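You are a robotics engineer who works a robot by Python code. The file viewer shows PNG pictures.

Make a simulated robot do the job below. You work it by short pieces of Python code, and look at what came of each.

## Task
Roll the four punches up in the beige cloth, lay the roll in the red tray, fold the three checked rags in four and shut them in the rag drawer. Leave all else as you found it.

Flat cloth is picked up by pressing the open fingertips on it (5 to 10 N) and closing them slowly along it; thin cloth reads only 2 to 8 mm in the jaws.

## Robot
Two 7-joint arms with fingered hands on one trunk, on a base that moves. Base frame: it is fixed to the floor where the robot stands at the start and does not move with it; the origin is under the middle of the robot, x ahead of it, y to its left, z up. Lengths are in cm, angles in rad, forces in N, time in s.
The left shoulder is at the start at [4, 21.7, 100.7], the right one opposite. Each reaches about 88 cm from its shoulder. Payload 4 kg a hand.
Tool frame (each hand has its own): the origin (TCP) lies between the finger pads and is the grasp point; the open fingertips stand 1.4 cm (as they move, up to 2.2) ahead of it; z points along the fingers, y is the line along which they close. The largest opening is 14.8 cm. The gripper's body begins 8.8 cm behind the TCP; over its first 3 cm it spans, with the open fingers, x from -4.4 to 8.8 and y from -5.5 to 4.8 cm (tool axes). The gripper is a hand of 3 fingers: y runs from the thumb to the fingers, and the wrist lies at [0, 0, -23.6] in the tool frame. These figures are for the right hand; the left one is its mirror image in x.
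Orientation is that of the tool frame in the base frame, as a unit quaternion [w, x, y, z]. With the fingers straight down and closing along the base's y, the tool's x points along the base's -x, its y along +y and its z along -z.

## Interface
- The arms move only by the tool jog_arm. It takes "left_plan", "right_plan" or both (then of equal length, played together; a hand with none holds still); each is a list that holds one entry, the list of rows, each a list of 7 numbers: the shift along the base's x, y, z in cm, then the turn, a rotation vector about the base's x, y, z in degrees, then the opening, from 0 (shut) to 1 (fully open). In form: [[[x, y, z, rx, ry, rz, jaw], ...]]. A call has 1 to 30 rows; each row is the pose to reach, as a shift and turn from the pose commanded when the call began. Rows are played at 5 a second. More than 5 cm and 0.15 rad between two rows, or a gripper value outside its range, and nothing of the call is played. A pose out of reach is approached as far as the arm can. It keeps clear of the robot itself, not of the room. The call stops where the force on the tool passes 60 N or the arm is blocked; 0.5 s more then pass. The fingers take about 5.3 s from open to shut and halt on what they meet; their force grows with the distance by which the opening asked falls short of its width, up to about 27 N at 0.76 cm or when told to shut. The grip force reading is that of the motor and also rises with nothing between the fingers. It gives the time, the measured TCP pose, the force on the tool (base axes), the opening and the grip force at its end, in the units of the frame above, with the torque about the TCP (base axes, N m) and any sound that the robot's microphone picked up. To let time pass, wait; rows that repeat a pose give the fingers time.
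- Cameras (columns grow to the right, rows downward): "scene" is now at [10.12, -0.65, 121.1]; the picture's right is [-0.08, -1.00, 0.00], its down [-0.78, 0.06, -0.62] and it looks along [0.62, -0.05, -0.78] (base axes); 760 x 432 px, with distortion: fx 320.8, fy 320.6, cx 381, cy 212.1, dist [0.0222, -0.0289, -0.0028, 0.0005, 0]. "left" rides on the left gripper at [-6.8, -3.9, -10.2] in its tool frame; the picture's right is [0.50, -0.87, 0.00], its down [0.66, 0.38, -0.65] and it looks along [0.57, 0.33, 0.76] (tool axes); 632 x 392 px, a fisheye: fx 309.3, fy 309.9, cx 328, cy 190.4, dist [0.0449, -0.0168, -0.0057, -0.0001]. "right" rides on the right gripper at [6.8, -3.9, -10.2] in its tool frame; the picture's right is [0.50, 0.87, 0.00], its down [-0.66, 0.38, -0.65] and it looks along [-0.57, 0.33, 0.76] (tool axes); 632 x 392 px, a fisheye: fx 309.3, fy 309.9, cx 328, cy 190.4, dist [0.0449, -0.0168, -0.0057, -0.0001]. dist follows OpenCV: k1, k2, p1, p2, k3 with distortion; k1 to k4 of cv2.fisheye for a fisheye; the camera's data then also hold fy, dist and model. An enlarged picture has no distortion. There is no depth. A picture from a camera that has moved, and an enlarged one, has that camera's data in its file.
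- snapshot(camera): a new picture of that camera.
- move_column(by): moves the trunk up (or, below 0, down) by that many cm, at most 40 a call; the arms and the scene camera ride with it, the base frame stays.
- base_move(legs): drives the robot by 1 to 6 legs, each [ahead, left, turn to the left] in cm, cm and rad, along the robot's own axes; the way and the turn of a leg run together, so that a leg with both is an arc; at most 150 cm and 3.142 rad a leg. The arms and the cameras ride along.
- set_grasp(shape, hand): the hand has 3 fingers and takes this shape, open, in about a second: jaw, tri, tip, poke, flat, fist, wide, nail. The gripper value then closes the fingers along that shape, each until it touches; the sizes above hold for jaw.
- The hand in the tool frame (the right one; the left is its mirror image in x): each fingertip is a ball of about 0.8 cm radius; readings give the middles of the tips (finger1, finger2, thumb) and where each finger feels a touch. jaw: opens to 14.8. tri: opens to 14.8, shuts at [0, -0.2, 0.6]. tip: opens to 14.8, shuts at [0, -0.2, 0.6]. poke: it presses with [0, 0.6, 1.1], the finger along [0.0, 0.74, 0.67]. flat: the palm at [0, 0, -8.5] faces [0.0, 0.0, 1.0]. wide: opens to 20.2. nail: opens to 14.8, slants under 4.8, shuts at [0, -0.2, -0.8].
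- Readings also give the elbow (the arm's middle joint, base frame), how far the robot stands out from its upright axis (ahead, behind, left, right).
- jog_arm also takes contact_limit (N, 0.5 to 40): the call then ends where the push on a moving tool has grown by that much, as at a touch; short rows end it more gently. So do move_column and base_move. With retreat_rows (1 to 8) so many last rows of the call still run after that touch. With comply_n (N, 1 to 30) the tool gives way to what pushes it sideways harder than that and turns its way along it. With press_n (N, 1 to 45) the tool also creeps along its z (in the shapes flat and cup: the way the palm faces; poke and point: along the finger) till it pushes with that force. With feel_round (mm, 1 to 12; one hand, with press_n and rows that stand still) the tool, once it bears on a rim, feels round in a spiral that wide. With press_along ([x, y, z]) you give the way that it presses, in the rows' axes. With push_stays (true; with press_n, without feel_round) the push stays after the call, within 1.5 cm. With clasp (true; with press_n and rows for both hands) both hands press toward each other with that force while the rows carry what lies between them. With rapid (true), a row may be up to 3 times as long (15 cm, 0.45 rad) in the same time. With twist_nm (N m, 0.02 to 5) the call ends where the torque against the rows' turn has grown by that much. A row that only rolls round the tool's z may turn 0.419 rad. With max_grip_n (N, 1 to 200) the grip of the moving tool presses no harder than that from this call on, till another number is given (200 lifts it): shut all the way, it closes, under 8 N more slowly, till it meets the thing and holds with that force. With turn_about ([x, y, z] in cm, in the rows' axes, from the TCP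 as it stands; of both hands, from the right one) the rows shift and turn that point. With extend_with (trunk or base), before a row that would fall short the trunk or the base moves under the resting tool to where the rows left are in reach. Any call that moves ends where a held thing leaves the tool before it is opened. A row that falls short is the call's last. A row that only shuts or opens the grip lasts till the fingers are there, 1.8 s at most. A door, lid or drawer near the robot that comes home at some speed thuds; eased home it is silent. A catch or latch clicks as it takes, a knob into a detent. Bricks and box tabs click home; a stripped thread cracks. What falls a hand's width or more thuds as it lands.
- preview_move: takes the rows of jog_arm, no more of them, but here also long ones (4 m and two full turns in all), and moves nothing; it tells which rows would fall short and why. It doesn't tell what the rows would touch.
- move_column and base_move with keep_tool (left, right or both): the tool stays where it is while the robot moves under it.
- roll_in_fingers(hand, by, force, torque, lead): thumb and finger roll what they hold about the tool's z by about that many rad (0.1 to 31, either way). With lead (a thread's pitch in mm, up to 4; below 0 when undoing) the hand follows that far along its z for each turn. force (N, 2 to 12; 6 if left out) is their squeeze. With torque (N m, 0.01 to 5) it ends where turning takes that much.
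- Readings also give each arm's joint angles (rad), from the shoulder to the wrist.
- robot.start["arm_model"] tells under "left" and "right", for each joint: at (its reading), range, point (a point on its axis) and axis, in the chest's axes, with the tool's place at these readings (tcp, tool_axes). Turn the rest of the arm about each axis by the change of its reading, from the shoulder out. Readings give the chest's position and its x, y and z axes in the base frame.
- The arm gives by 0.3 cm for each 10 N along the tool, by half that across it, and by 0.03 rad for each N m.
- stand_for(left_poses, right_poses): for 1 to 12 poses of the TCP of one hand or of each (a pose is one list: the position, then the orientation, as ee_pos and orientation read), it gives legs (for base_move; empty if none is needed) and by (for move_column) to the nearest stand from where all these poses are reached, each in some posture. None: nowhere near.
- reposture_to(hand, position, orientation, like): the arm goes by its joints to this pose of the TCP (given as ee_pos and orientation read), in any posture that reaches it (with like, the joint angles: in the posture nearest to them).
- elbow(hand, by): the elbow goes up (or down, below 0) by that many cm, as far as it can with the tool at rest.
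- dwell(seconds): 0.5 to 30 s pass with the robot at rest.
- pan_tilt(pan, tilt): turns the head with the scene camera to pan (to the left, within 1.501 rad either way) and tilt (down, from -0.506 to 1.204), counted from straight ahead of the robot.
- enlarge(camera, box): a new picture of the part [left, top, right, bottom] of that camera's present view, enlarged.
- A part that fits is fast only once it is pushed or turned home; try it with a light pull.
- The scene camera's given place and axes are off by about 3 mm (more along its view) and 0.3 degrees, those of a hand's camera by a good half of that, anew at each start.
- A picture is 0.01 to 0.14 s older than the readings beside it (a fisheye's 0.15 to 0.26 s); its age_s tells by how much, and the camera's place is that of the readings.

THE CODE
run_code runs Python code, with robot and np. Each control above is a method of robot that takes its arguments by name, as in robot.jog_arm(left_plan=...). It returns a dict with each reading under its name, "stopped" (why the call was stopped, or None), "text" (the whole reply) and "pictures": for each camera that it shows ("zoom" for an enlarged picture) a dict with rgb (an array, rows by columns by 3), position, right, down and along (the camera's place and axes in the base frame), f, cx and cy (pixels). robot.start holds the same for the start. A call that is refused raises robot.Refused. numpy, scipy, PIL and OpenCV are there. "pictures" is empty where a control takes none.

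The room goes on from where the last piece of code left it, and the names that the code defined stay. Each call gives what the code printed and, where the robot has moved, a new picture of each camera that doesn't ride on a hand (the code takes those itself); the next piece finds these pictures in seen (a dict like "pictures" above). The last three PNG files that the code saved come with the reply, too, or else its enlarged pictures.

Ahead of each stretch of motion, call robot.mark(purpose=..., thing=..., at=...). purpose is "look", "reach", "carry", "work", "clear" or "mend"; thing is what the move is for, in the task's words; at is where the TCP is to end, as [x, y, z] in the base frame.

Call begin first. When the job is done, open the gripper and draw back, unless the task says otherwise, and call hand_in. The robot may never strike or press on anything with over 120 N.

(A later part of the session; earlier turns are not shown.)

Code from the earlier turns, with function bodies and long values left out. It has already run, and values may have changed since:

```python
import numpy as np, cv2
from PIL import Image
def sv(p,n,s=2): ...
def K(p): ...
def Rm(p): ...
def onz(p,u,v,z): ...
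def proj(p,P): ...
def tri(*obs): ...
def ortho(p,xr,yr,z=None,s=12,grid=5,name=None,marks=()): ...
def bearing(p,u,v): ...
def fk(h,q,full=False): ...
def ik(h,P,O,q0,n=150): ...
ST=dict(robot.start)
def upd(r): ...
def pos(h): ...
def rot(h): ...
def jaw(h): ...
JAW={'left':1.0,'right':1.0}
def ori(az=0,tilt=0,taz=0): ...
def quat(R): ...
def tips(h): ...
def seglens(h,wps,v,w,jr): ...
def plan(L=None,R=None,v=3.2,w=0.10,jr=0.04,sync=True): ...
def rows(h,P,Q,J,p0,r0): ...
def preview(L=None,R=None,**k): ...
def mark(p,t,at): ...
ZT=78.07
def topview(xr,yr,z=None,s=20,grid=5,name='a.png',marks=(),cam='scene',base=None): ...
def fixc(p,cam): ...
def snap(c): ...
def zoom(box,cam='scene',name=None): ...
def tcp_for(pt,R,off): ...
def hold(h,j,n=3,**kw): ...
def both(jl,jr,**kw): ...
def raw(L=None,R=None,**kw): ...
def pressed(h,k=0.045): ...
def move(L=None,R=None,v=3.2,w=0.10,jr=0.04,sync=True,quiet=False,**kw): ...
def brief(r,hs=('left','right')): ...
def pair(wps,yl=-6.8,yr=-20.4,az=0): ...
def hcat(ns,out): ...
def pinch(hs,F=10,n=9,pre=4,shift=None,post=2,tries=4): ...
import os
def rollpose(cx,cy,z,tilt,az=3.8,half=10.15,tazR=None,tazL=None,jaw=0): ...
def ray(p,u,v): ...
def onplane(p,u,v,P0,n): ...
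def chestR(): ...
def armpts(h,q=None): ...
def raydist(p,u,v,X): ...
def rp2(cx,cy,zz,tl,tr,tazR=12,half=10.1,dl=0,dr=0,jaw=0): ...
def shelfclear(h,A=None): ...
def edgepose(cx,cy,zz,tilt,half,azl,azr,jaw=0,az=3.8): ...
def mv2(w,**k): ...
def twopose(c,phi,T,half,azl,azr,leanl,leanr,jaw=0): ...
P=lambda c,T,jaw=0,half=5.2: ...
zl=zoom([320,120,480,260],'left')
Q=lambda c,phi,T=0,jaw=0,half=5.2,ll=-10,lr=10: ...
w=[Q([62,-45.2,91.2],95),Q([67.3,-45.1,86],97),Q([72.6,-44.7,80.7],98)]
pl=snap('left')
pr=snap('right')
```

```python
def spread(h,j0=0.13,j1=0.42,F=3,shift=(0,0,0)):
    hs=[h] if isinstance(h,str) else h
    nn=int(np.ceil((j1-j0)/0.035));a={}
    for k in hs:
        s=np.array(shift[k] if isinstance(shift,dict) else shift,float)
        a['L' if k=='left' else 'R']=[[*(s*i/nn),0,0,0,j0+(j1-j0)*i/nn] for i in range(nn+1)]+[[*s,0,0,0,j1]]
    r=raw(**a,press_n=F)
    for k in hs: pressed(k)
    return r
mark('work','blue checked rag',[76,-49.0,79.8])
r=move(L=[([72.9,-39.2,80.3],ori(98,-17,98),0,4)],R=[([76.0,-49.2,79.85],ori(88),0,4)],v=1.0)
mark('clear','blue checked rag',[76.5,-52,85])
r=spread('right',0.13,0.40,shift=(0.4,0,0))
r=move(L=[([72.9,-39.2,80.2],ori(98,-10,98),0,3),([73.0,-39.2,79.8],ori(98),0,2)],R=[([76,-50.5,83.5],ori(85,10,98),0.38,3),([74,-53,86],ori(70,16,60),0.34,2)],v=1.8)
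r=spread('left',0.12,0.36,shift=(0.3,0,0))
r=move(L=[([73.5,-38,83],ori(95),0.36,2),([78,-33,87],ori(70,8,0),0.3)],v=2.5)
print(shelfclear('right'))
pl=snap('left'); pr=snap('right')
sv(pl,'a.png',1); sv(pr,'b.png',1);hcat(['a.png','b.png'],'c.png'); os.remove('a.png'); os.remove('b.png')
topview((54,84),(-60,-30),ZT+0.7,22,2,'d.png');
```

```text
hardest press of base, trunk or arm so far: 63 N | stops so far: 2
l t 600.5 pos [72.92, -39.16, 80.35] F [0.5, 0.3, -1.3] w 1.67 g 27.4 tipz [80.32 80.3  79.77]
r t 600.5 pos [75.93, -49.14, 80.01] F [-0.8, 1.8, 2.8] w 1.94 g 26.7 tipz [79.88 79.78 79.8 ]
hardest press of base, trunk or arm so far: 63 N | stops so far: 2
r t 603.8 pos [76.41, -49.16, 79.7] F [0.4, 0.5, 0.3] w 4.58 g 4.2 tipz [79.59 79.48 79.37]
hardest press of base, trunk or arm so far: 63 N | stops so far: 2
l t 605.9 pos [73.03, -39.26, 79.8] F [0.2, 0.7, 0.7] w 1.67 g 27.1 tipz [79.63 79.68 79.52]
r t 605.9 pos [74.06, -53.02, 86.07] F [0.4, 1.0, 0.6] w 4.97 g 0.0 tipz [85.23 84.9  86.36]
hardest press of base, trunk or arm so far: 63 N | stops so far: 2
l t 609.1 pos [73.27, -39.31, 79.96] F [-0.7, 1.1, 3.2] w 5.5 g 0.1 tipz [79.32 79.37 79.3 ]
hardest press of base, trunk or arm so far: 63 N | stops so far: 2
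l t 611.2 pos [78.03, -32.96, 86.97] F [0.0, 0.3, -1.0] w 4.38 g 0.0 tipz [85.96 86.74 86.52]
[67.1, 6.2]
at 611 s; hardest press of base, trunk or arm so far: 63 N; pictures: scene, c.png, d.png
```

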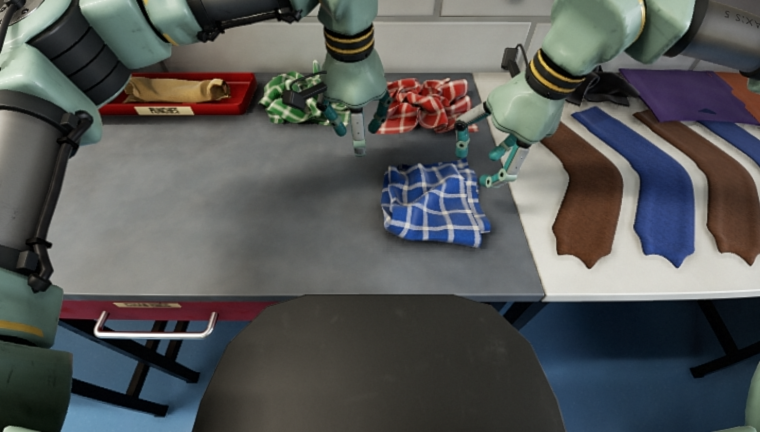

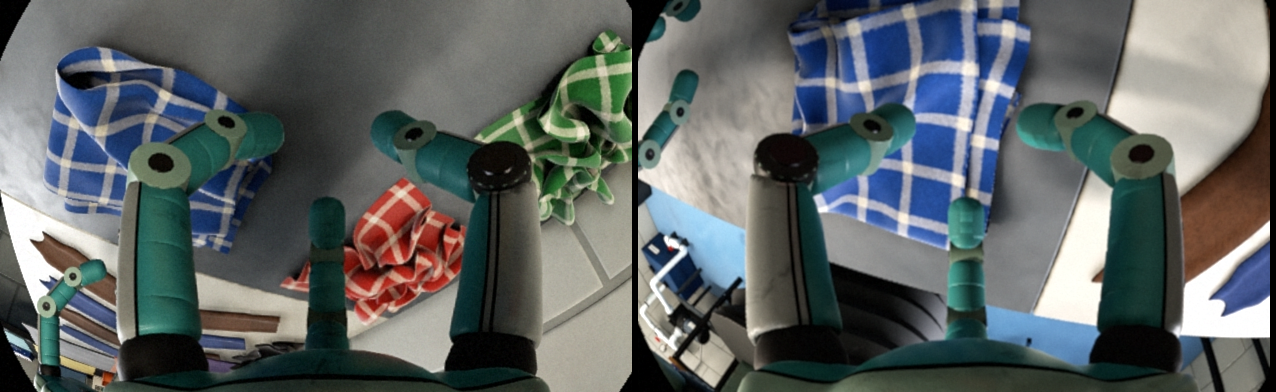

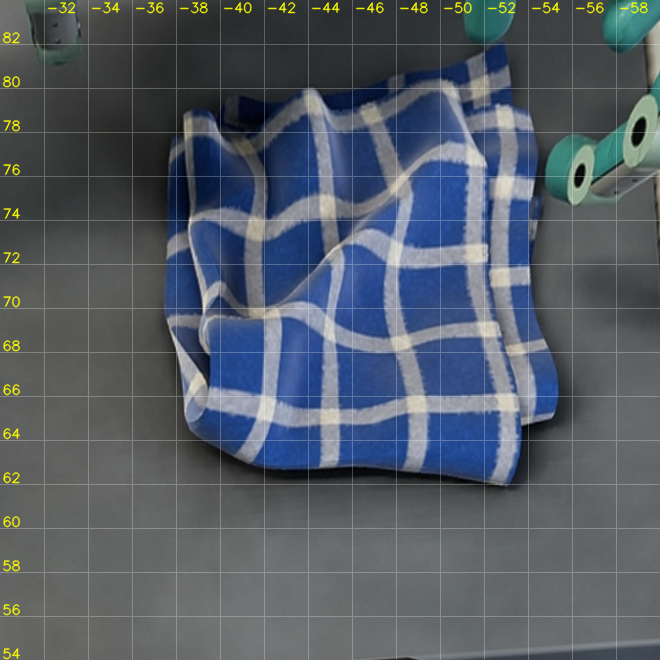

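```python
zr=zoom([290,0,430,130],'right','a.png'); zl=zoom([30,30,300,270],'left','b.png')
hcat(['a.png','b.png'],'c.png'); os.remove('a.png'); os.remove('b.png')
z=zoom([365,150,505,255],name='z.png')
```

```text
at 611 s; hardest press of base, trunk or arm so far: 63 N; pictures: c.png, z.png
```

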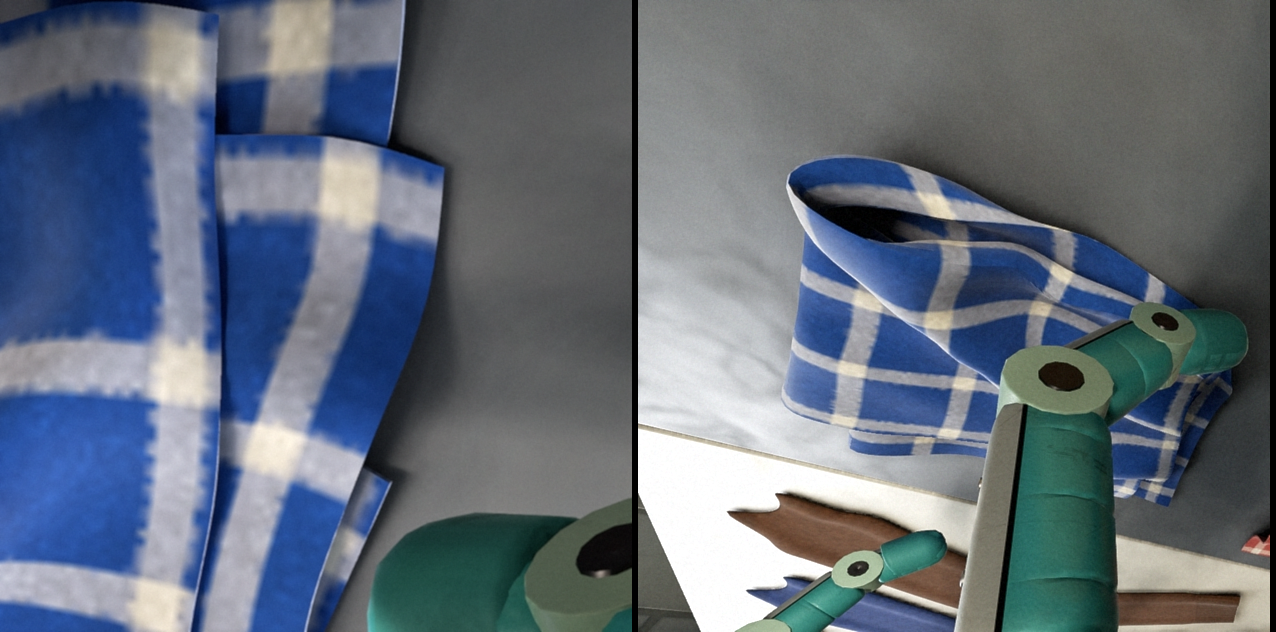

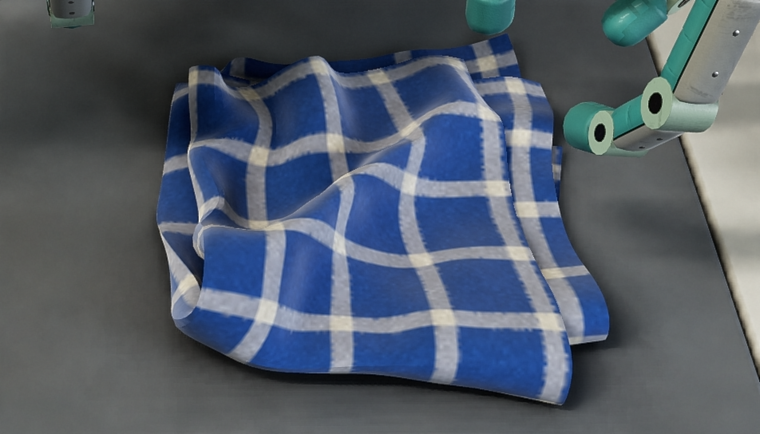

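```python
zs,_=topview((84,112),(-62,-30),ZT+0.5,24,2,'d.png');
zl=zoom([270,165,480,330],'left','zl.png')
Image.fromarray(zs['rgb']).save('z.png')
```

```text
at 611 s; hardest press of base, trunk or arm so far: 63 N; pictures: d.png, zl.png, z.png
```

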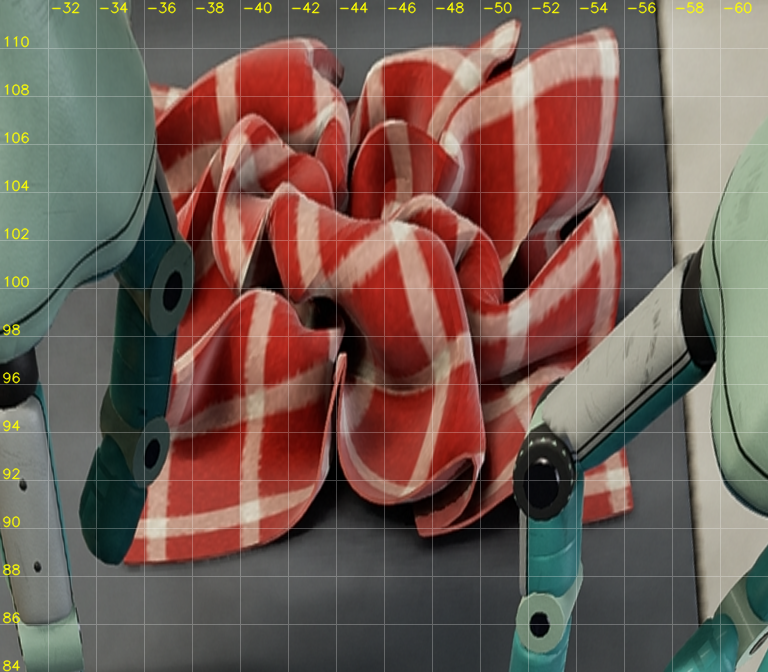

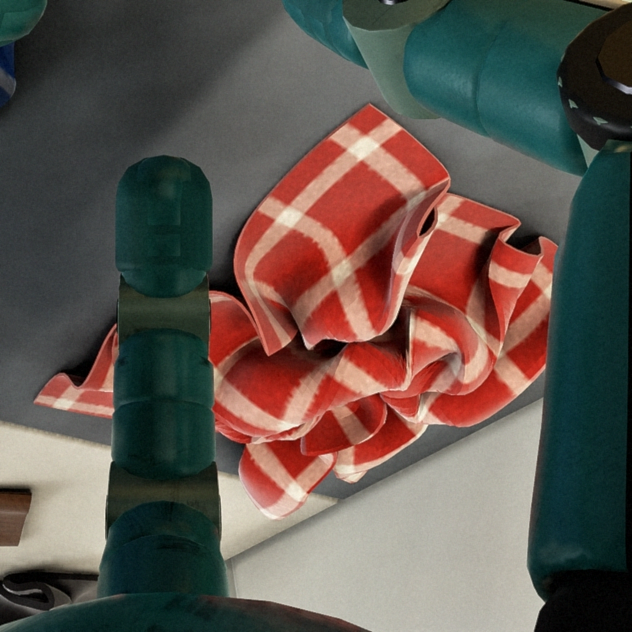

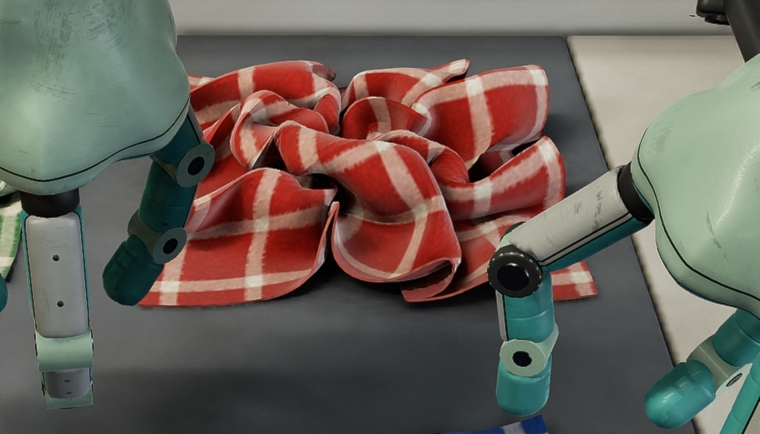

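```python
print(tri((zs,597,295),(zl,34,403)), onz(zl,370,103,ZT+0.15))
Lw=[([84,-35,86],ori(40,14,-10),0.3),([90.0,-36.6,83.5],ori(15,18,-16),0.28)]
Rw=[([84,-53,86],ori(20,28,-10),0.3),([91.3,-53.6,83.5],ori(-10,26,-25),0.27)]
r=preview(L=Lw,R=Rw); assert 'every row is in reach' in r['text']
mark('reach','red checked rag',[90,-36.6,83.5])
r=move(L=Lw,R=Rw,v=2.2,w=0.13)
print(shelfclear('right'),armpts('right')[3:6].round(1))
pl=snap('left'); pr=snap('right')
sv(pl,'a.png',1); sv(pr,'b.png',1);hcat(['a.png','b.png'],'c.png')
ortho(pl,(84,100),(-46,-30),ZT+0.2,30,2,'a.png');ortho(pr,(84,100),(-62,-46),ZT+0.2,30,2,'b.png');hcat(['a.png','b.png'],'d.png'); os.remove('a.png'); os.remove('b.png')
```

```text
(array([ 91.3 , -56.48,  78.31]), [0.13, 0.13]) [ 89.71736923 -35.12796607  78.22      ]
15 rows: every row is in reach
left fingertips at the last pose, as now bent (base frame): [[88.2, -34.6, 82.1], [89.4, -39.6, 83.0], [93.0, -35.9, 83.7]]
right fingertips at the last pose, as now bent (base frame): [[89.6, -56.2, 82.6], [90.7, -50.7, 81.9], [94.5, -54.1, 84.4]]
hardest press of base, trunk or arm so far: 63 N | stops so far: 2
l t 614.1 pos [90.03, -36.55, 83.49] F [-0.1, 0.8, -1.3] w 4.22 g 0.1 tipz [82.2  83.   83.71]
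r t 614.1 pos [91.3, -53.56, 83.53] F [-0.8, -0.9, 1.4] w 3.85 g 0.1 tipz [82.64 82.16 84.18]
[58.7, 1.6] [[ 65.7 -72.2 105.8]
 [ 72.5 -65.7 105.9]
 [ 81.4 -49.1 105.1]]
at 614 s; hardest press of base, trunk or arm so far: 63 N; pictures: scene, c.png, d.png
```

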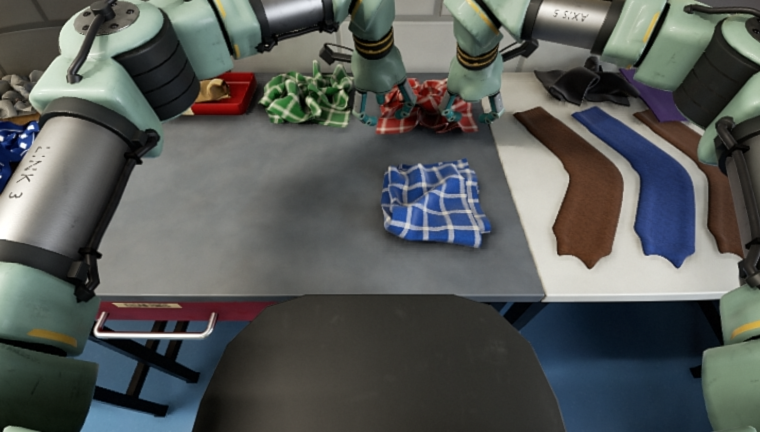

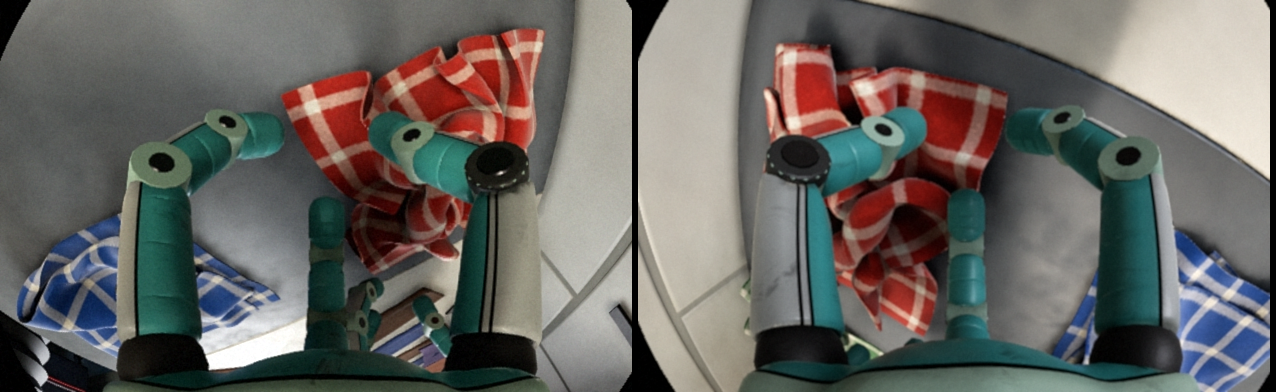

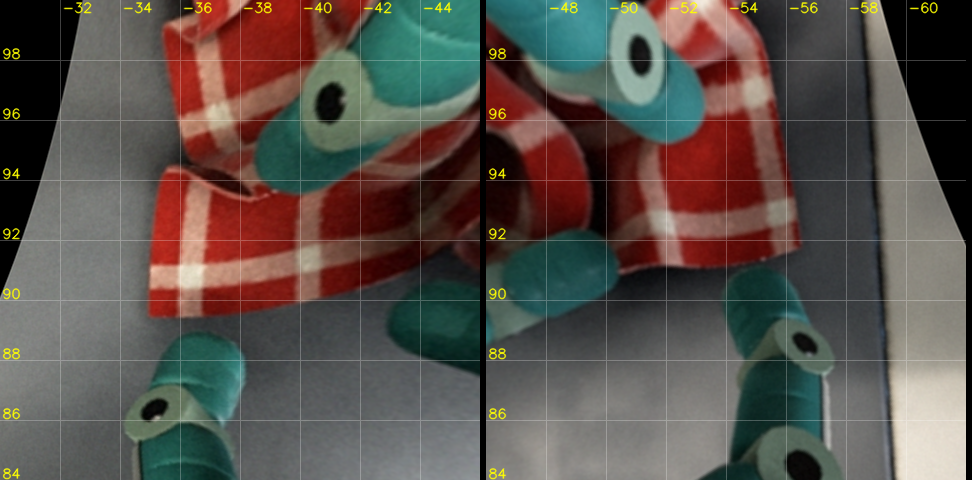

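```python
Lw=[([90.8,-36.8,81.2],ori(15,13,-16),0.25,3),([91.15,-36.9,79.85],ori(15,5.5,-16),0.25,3)]
Rw=[([92.8,-54.0,81.0],ori(-10,18,-30),0.28,3),([93.6,-54.2,79.85],ori(-10,6,-35),0.28,3)]
r=preview(L=Lw,R=Rw); assert 'every row is in reach' in r['text']
mark('reach','red checked rag',[91.15,-36.9,79.8])
r=move(L=Lw,R=Rw,v=1.2)
print(shelfclear('right'),armpts('right')[3:6].round(1))
mark('work','red checked rag',[91.15,-36.9,79.3])
r=pinch(['left','right'],n=10,pre=5)
pl=snap('left'); pr=snap('right')
sv(pl,'l.png',1.5); sv(pr,'r.png',1.5)
```

```text
6 rows: every row is in reach
left fingertips at the last pose, as now bent (base frame): [[89.2, -35.0, 79.1], [90.4, -39.8, 79.3], [94.0, -36.2, 79.4]]
right fingertips at the last pose, as now bent (base frame): [[91.9, -56.3, 79.2], [92.7, -51.6, 79.0], [96.4, -54.7, 79.5]]
hardest press of base, trunk or arm so far: 63 N | stops so far: 2
l t 616.9 pos [91.15, -36.98, 79.84] F [0.5, 0.7, 1.1] w 3.67 g 0.1 tipz [79.02 79.21 79.36]
r t 616.9 pos [93.62, -54.18, 79.84] F [0.3, 0.3, 1.9] w 3.87 g 0.1 tipz [79.17 79.08 79.53]
[62.6, 0.6] [[ 67.2 -67.3 103.4]
 [ 76.  -64.3 103.7]
 [ 91.1 -52.9 103.7]]
hardest press of base, trunk or arm so far: 63 N | stops so far: 2
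l t 622.7 pos [91.23, -37.01, 79.26] F [1.8, 1.8, 9.5] w 1.65 g 27.2 tipz [79.15 79.1  79.14]
r t 622.7 pos [93.69, -54.24, 79.13] F [-0.5, -1.8, 10.8] w 1.61 g 27.2 tipz [78.98 79.1  79.06]
left [[-0.49, 0.14, 0.07], [0.49, 0.4, 0.15], [0.05, -0.96, 0.21]]
right [[0.88, 0.39, 0.15], [-0.56, 0.05, 0.0], [-0.01, -0.78, 0.15]]
at 623 s; hardest press of base, trunk or arm so far: 63 N; pictures: scene, l.png, r.png
```

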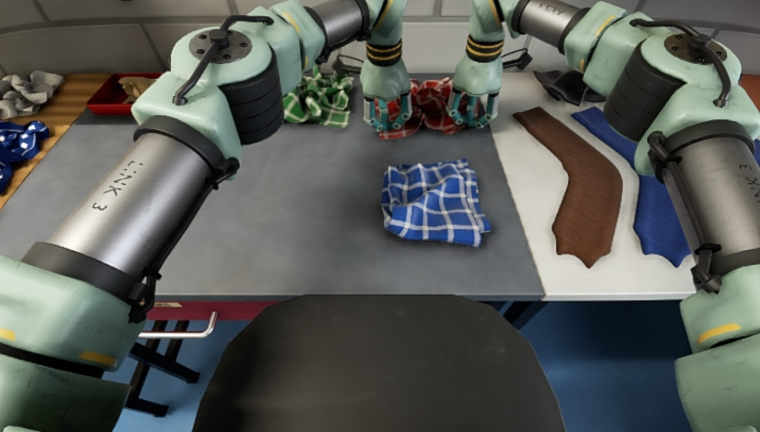

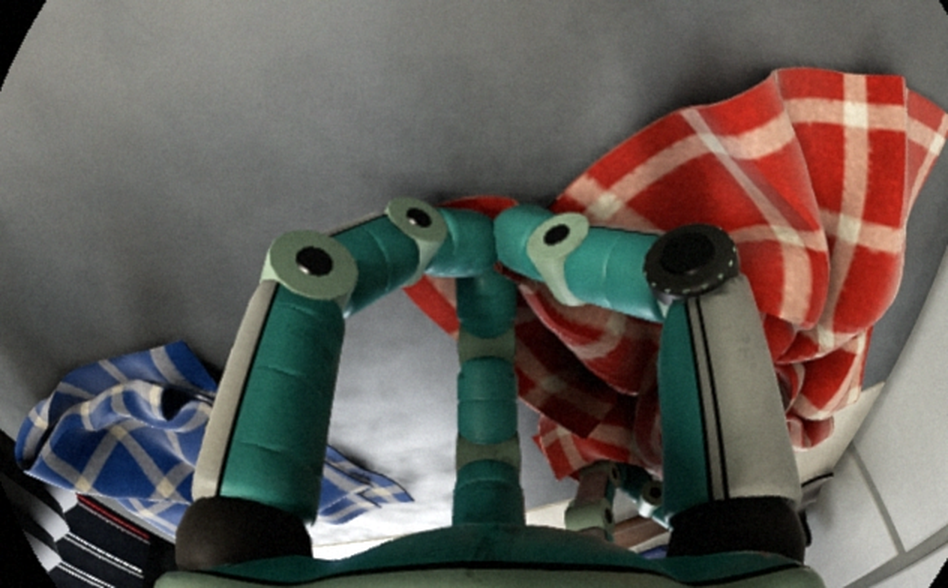

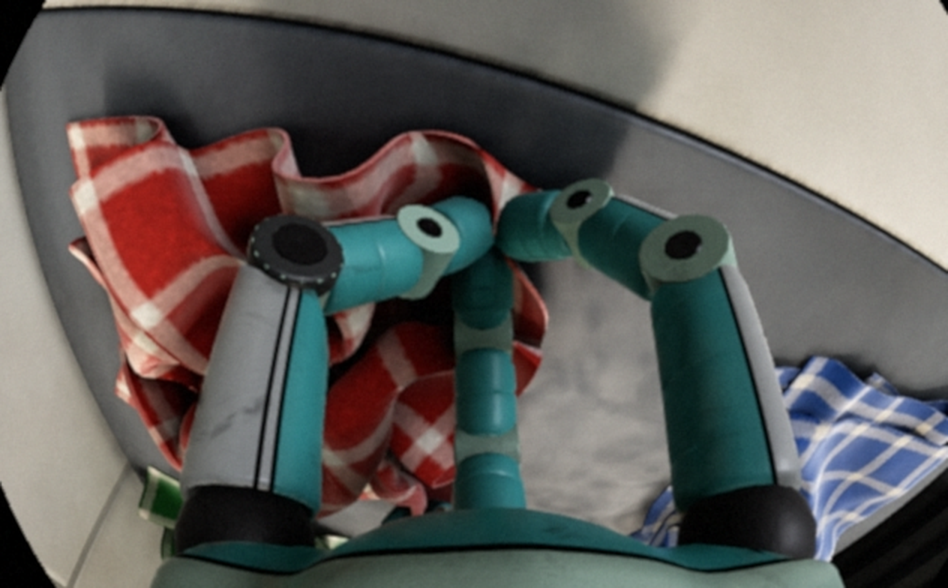

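```python
Lw=[([89.8,-35.5,83],ori(15,18,-10),0),([87.5,-32,95],ori(15,32,0),0),([85,-28,108],ori(15,40,0),0),([78,-13,114],ori(15,40,3),0),([63,-4.2,113],ori(15,40,3.8),0)]
Rw=[([91.3,-51.5,82.3],ori(-10,29,-30),0),([88,-47.5,95],ori(-10,38,-10),0),([85.5,-45.5,108],ori(-8,42,0),0),([79.5,-36,114],ori(-8,40,3),0),([64.8,-31.2,113],ori(-8,40,3.8),0)]
r=preview(L=Lw,R=Rw); assert 'every row is in reach' in r['text']
mark('work','red checked rag',[63,-4.2,113])
r=move(L=Lw[:1],R=Rw[:1],v=1.5,quiet=True);print(shelfclear('right'))
r=move(L=Lw[1:],R=Rw[1:],v=3.0)
print(shelfclear('left'),shelfclear('right'))
pl=snap('left'); pr=snap('right')
sv(pl,'l.png',1.5); sv(pr,'r.png',1.5)
```

```text
24 rows: every row is in reach
left fingertips at the last pose, as now bent (base frame): [[62.8, -3.8, 112.2], [62.9, -4.8, 112.2], [63.8, -4.0, 112.9]]
right fingertips at the last pose, as now bent (base frame): [[64.6, -32.0, 112.0], [64.9, -30.6, 112.6], [65.6, -31.3, 112.8]]
[55.5, 3.1]
hardest press of base, trunk or arm so far: 63 N | stops so far: 2
l t 633.1 pos [63.08, -4.19, 113.07] F [1.0, 0.9, -3.2] w 1.52 g 26.5 tipz [112.8  112.84 113.52]
r t 633.1 pos [64.72, -31.16, 113.0] F [-1.1, -1.5, 1.8] w 1.58 g 27.0 tipz [112.45 113.18 113.38]
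[27.0, 58.1] [47.2, 22.3]
at 633 s; hardest press of base, trunk or arm so far: 63 N; pictures: scene, l.png, r.png
```

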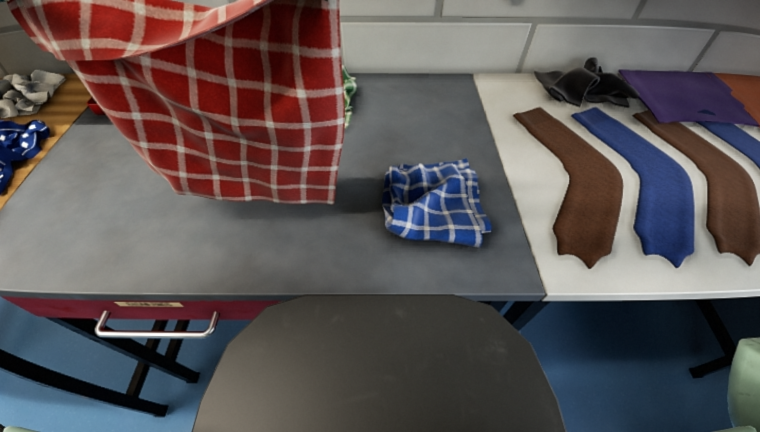

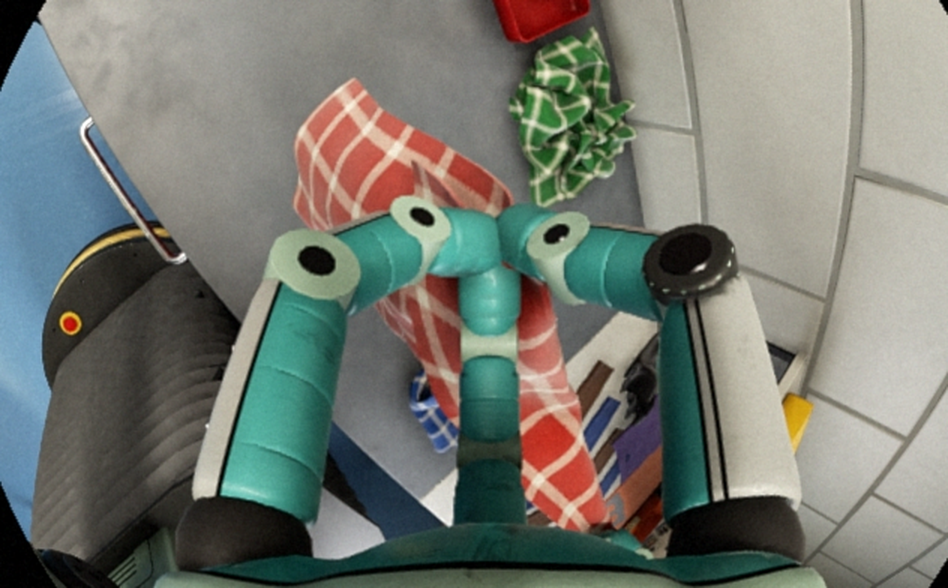

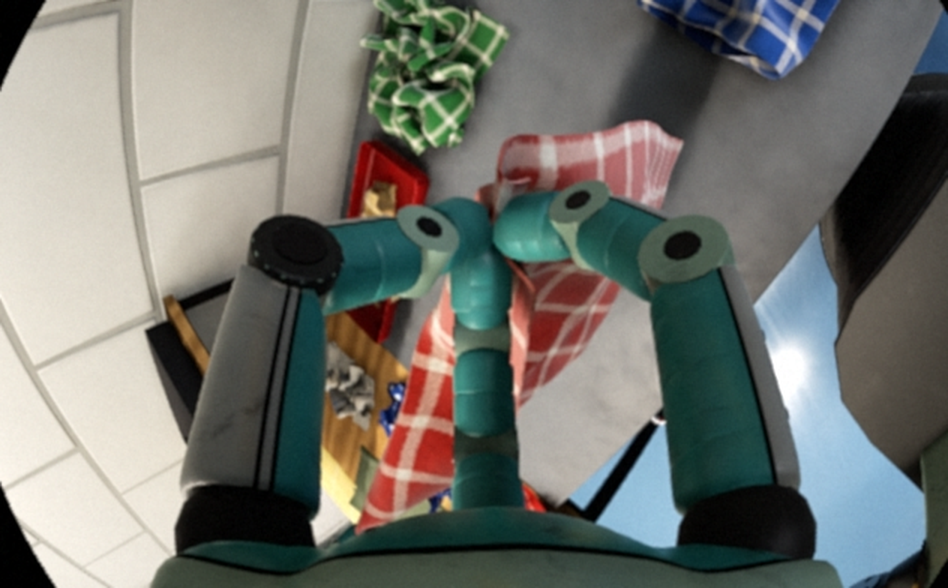

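```python
ps=snap('scene')
z=zoom([0,0,370,215],name='z.png')
zl=zoom([180,30,360,190],'left','a.png');zr=zoom([310,60,480,230],'right','b.png');hcat(['a.png','b.png'],'c.png'); os.remove('a.png'); os.remove('b.png')
```

```text
at 636 s; hardest press of base, trunk or arm so far: 63 N; pictures: z.png, c.png
```

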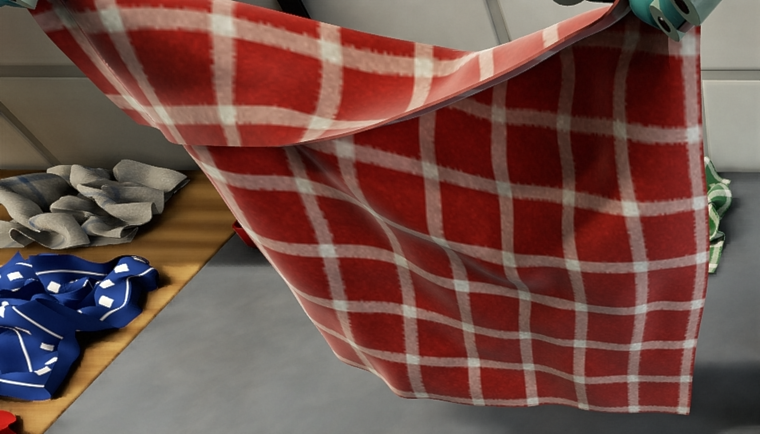

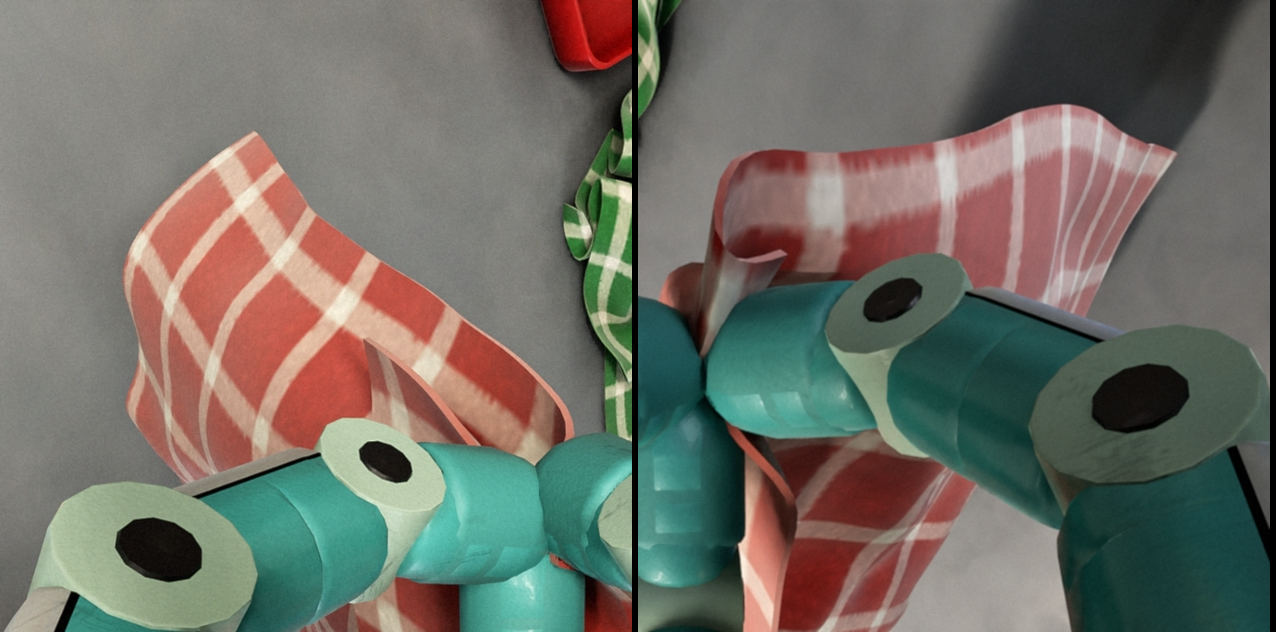

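```python
Lw=[([56.5,-3.2,108],ori(15,38,3.8),0),([59,-3.0,103],ori(14,34,3.8),0),([70,-2.4,94],ori(12,26,3.8),0),([82.5,-1.8,82.3],ori(10,22,3.8),0)]
Rw=[([58.5,-31.8,111.5],ori(-8,38,3.8),0),([61,-31.6,106.5],ori(-6,34,3.8),0),([72.5,-31,96.5],ori(-3,26,3.8),0),([86,-30.3,82.5],ori(0,22,10),0)]
r=preview(L=Lw,R=Rw); assert 'every row is in reach' in r['text']
mark('work','red checked rag',[82.5,-1.8,82.3])
r=move(L=Lw,R=Rw,v=2.2)
zz,_=topview((50,92),(-42,8),ZT+0.2,16,2,'d.png')
```

```text
16 rows: every row is in reach
left fingertips at the last pose, as now bent (base frame): [[82.5, -1.4, 82.2], [82.4, -2.4, 82.1], [83.5, -1.7, 82.3]]
right fingertips at the last pose, as now bent (base frame): [[85.8, -31.2, 82.1], [86.2, -29.8, 82.6], [86.9, -30.4, 82.6]]
hardest press of base, trunk or arm so far: 63 N | stops so far: 2
l t 644.0 pos [82.5, -1.89, 82.27] F [-0.5, 1.1, -1.5] w 1.28 g 26.8 tipz [82.26 82.07 82.31]
r t 644.0 pos [86.0, -30.37, 82.48] F [-0.4, -0.2, 1.5] w 1.56 g 27.3 tipz [82.05 82.6  82.63]
at 644 s; hardest press of base, trunk or arm so far: 63 N; pictures: scene, d.png
```

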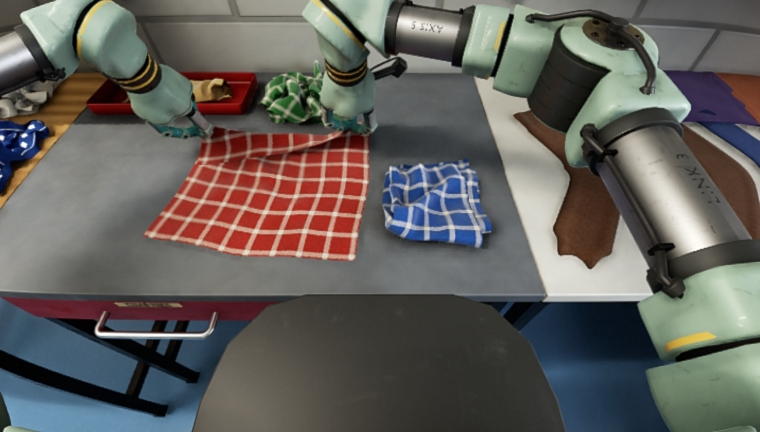

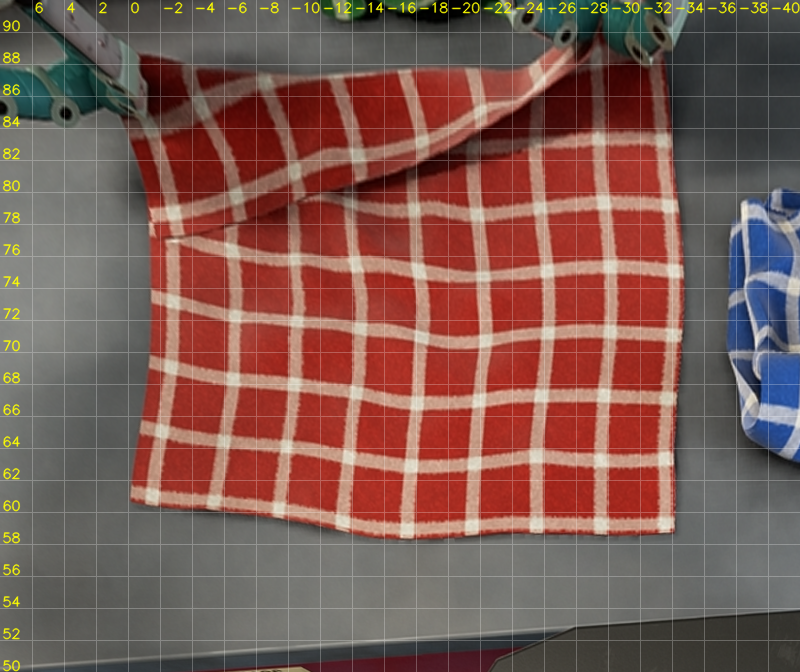

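```python
mark('clear','red checked rag',[80,-1.5,86])
JAW['left']=JAW['right']=0.1
r=move(L=[([82.5,-1.4,82.8],ori(10,22,3.8),0.24,4),([79,-1.3,86],ori(10,16,3.8),0.27),([63.5,-2.5,83.5],ori(8,2,0),0.29)],
       R=[([86,-30.6,83],ori(0,22,10),0.24,4),([82,-31,86.5],ori(-4,16,10),0.27),([62.4,-32.1,83.5],ori(-15,2,0),0.29)],v=2.8)
pl=snap('left'); pr=snap('right')
ortho(pl,(54,70),(-10,6),ZT+0.15,28,2,'a.png');ortho(pr,(54,70),(-40,-24),ZT+0.15,28,2,'b.png');hcat(['a.png','b.png'],'c.png'); os.remove('a.png'); os.remove('b.png')
```

```text
hardest press of base, trunk or arm so far: 63 N | stops so far: 2
l t 648.1 pos [63.51, -2.43, 83.53] F [0.0, 0.9, -0.2] w 4.18 g 0.0 tipz [82.87 82.84 83.05]
r t 648.1 pos [62.42, -32.11, 83.54] F [0.2, 0.6, 0.5] w 4.16 g 0.1 tipz [82.88 82.93 83.02]
at 648 s; hardest press of base, trunk or arm so far: 63 N; pictures: scene, c.png
```

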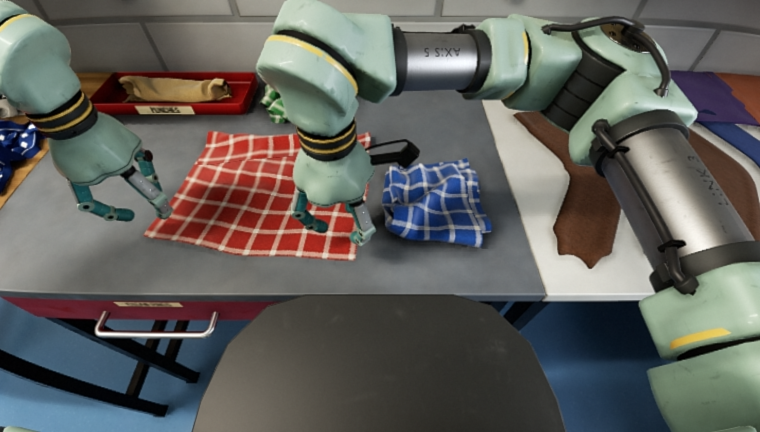

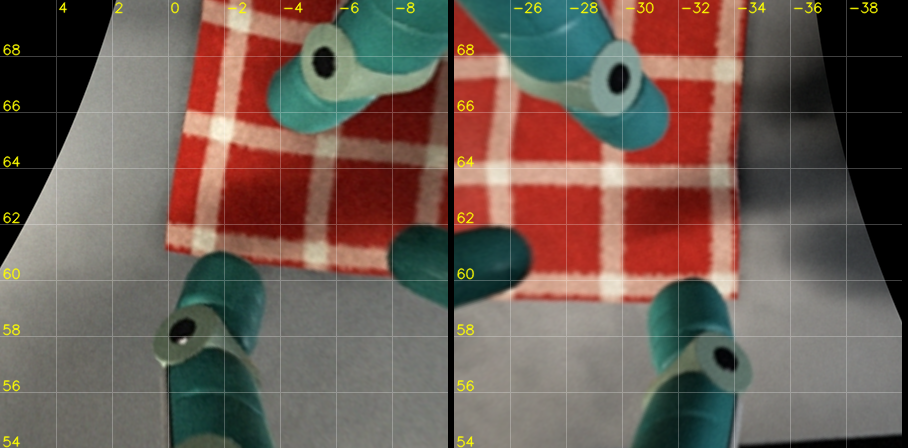

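```python
mark('reach','red checked rag',[62.95,-2.4,79.6])
r=move(L=[([62.95,-2.4,79.65],ori(7),0.275,4)],R=[([61.5,-31.9,79.65],ori(-15),0.275,4)],v=1.3,quiet=True)
mark('work','red checked rag',[62.95,-2.4,79.2])
r=pinch(['left','right'],n=10)
w=[edgepose(63,-17.1,85,4,14.8,7,-15,az=-1),edgepose(65,-17,100,22,14.85,10,-11,az=2),edgepose(60,-17,112.5,40,14.9,13,-8,az=3.8)]
mark('work','red checked rag',list(w[-1][0][0].round(1)))
r=mv2(w,v=2.8)
z=zoom([0,0,370,235],name='z.png')
pl=snap('left'); pr=snap('right')
sv(pl,'l.png',1.5); sv(pr,'r.png',1.5)
```

```text
STOPPED: stopped in row 5 (left hand): the held thing left the tool; the commanded pose is now the measured one
hardest press of base, trunk or arm so far: 63 N | stops so far: 2
l t 652.4 pos [62.97, -2.45, 79.48] F [-1.4, 0.2, 8.8] w 3.54 g 0.0 tipz [79.12 79.03 79.  ]
r t 652.4 pos [61.51, -31.9, 79.26] F [1.1, 0.8, 4.3] w 2.18 g 6.7 tipz [79.08 79.14 78.97]
STOPPED: stopped in row 2 (left hand): the held thing left the tool; the commanded pose is now the measured one
hardest press of base, trunk or arm so far: 63 N | stops so far: 2
l t 653.8 pos [62.86, -2.5, 79.49] F [-3.1, 0.7, 10.6] w 3.08 g 0.1 tipz [78.99 79.04 79.02]
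r t 653.8 pos [61.42, -31.85, 79.66] F [-0.2, 1.5, 7.2] w 1.87 g 0.0 tipz [79.07 79.06 78.88]
hardest press of base, trunk or arm so far: 63 N | stops so far: 2
l t 658.2 pos [63.02, -2.46, 79.18] F [-0.2, 2.2, 10.9] w 1.54 g 26.9 tipz [78.95 78.96 79.01]
r t 658.2 pos [61.54, -31.87, 79.29] F [2.0, 0.6, 10.1] w 1.23 g 26.5 tipz [79.1  78.98 78.98]
left [[-0.66, 0.29, 0.23], [0.61, 0.29, 0.22], [0.03, -0.68, 0.18]]
right [[0.39, 0.63, 0.19], [-0.65, 0.49, 0.31], [0.0, -0.77, 0.31]]
STOPPED: stopped in row 3 (left hand): the held thing left the tool; the commanded pose is now the measured one
hardest press of base, trunk or arm so far: 63 N | stops so far: 2
l t 659.5 pos [63.33, -2.23, 86.73] F [0.0, 0.4, -0.7] w 0.0 g 3.3 tipz [86.03 86.01 86.07]
r t 659.5 pos [63.04, -31.9, 86.61] F [0.2, 0.4, 0.2] w 1.21 g 27.5 tipz [86.36 86.27 86.37]
at 660 s; hardest press of base, trunk or arm so far: 63 N; pictures: scene, z.png, l.png, r.png
```

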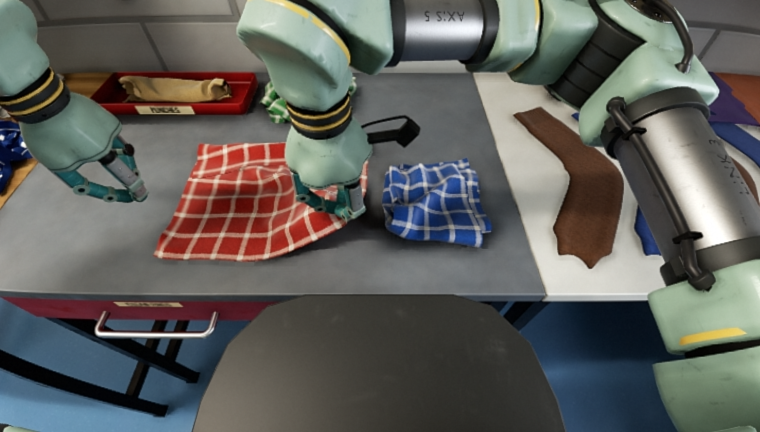

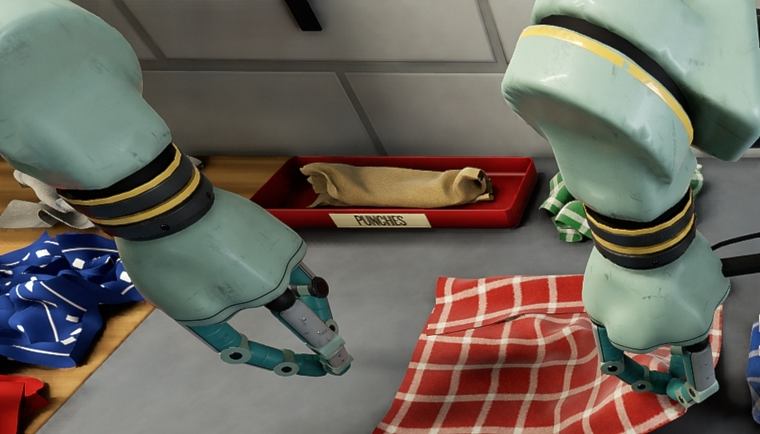

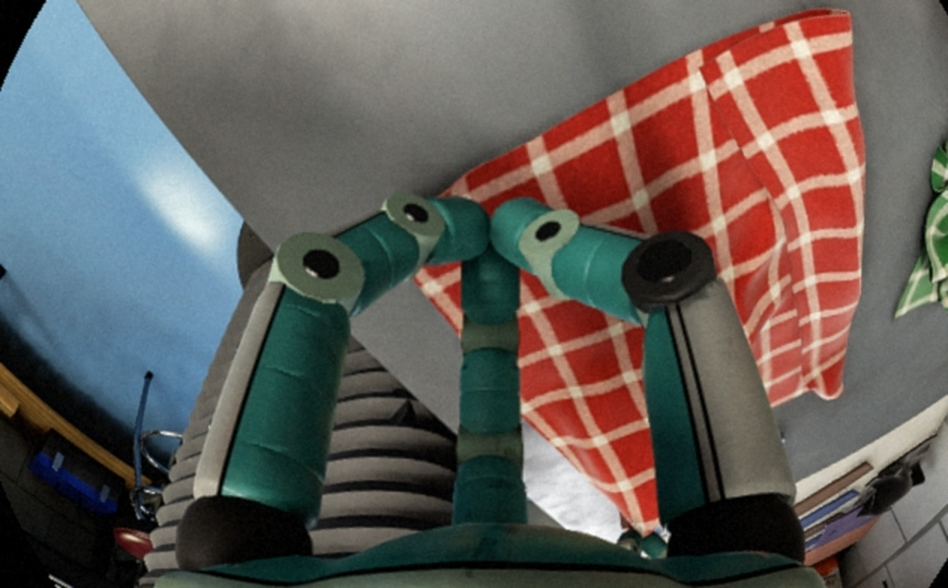

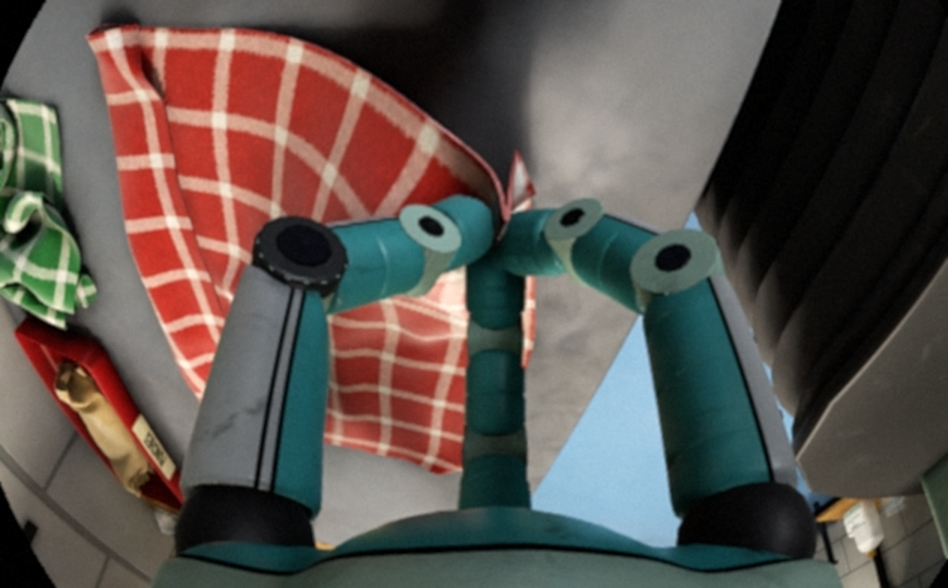

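```python
ps=snap('scene')
topview((52,68),(-14,4),ZT+0.15,28,2,'a.png');ortho(pl,(52,68),(-14,4),ZT+0.15,28,2,'b.png');hcat(['a.png','b.png'],'c.png'); os.remove('a.png'); os.remove('b.png')
```

```text
at 660 s; hardest press of base, trunk or arm so far: 63 N; pictures: c.png
```

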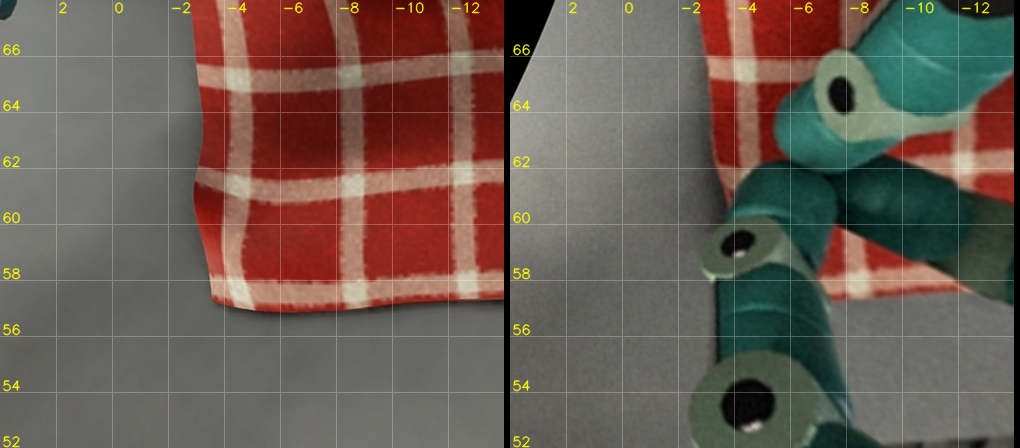

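```python
mark('mend','red checked rag',[59.8,-5.7,79.7])
JAW['left']=0.03
r=move(L=[([60,-5.5,82],ori(16),0.3,7),([59.8,-5.7,79.8],ori(17),0.31,3)],v=1.3,quiet=True)
r=pinch(['left'],n=11)
if ST['left_gripper_width']>1.3:
    w=[edgepose(62,-18,87.5,5,14.2,16,-15,az=3.8),edgepose(64,-17.3,100,22,14.6,15,-11,az=3.8),edgepose(60,-17,112.5,40,14.7,15,-8,az=3.8)]
    mark('work','red checked rag',list(w[-1][0][0].round(1)))
    r=mv2(w,v=2.5)
z=zoom([0,0,370,235],name='z.png')
pl=snap('left'); pr=snap('right')
sv(pl,'l.png',1.5); sv(pr,'r.png',1.5)
```

```text
hardest press of base, trunk or arm so far: 63 N | stops so far: 2
l t 667.4 pos [59.85, -5.77, 79.2] F [0.8, -1.0, 9.9] w 2.07 g 26.9 tipz [79.1  79.07 78.9 ]
left [[-0.68, 0.53, 0.1], [0.77, 0.22, 0.13], [0.01, -0.96, 0.3]]
hardest press of base, trunk or arm so far: 63 N | stops so far: 2
l t 670.8 pos [58.98, -2.37, 112.46] F [0.8, -6.2, -3.7] w 1.65 g 26.5 tipz [111.87 112.77 112.83]
r t 670.8 pos [61.01, -31.49, 112.49] F [-1.9, 5.3, 2.3] w 1.19 g 26.6 tipz [111.92 112.03 112.82]
at 671 s; hardest press of base, trunk or arm so far: 63 N; pictures: scene, z.png, l.png, r.png
```

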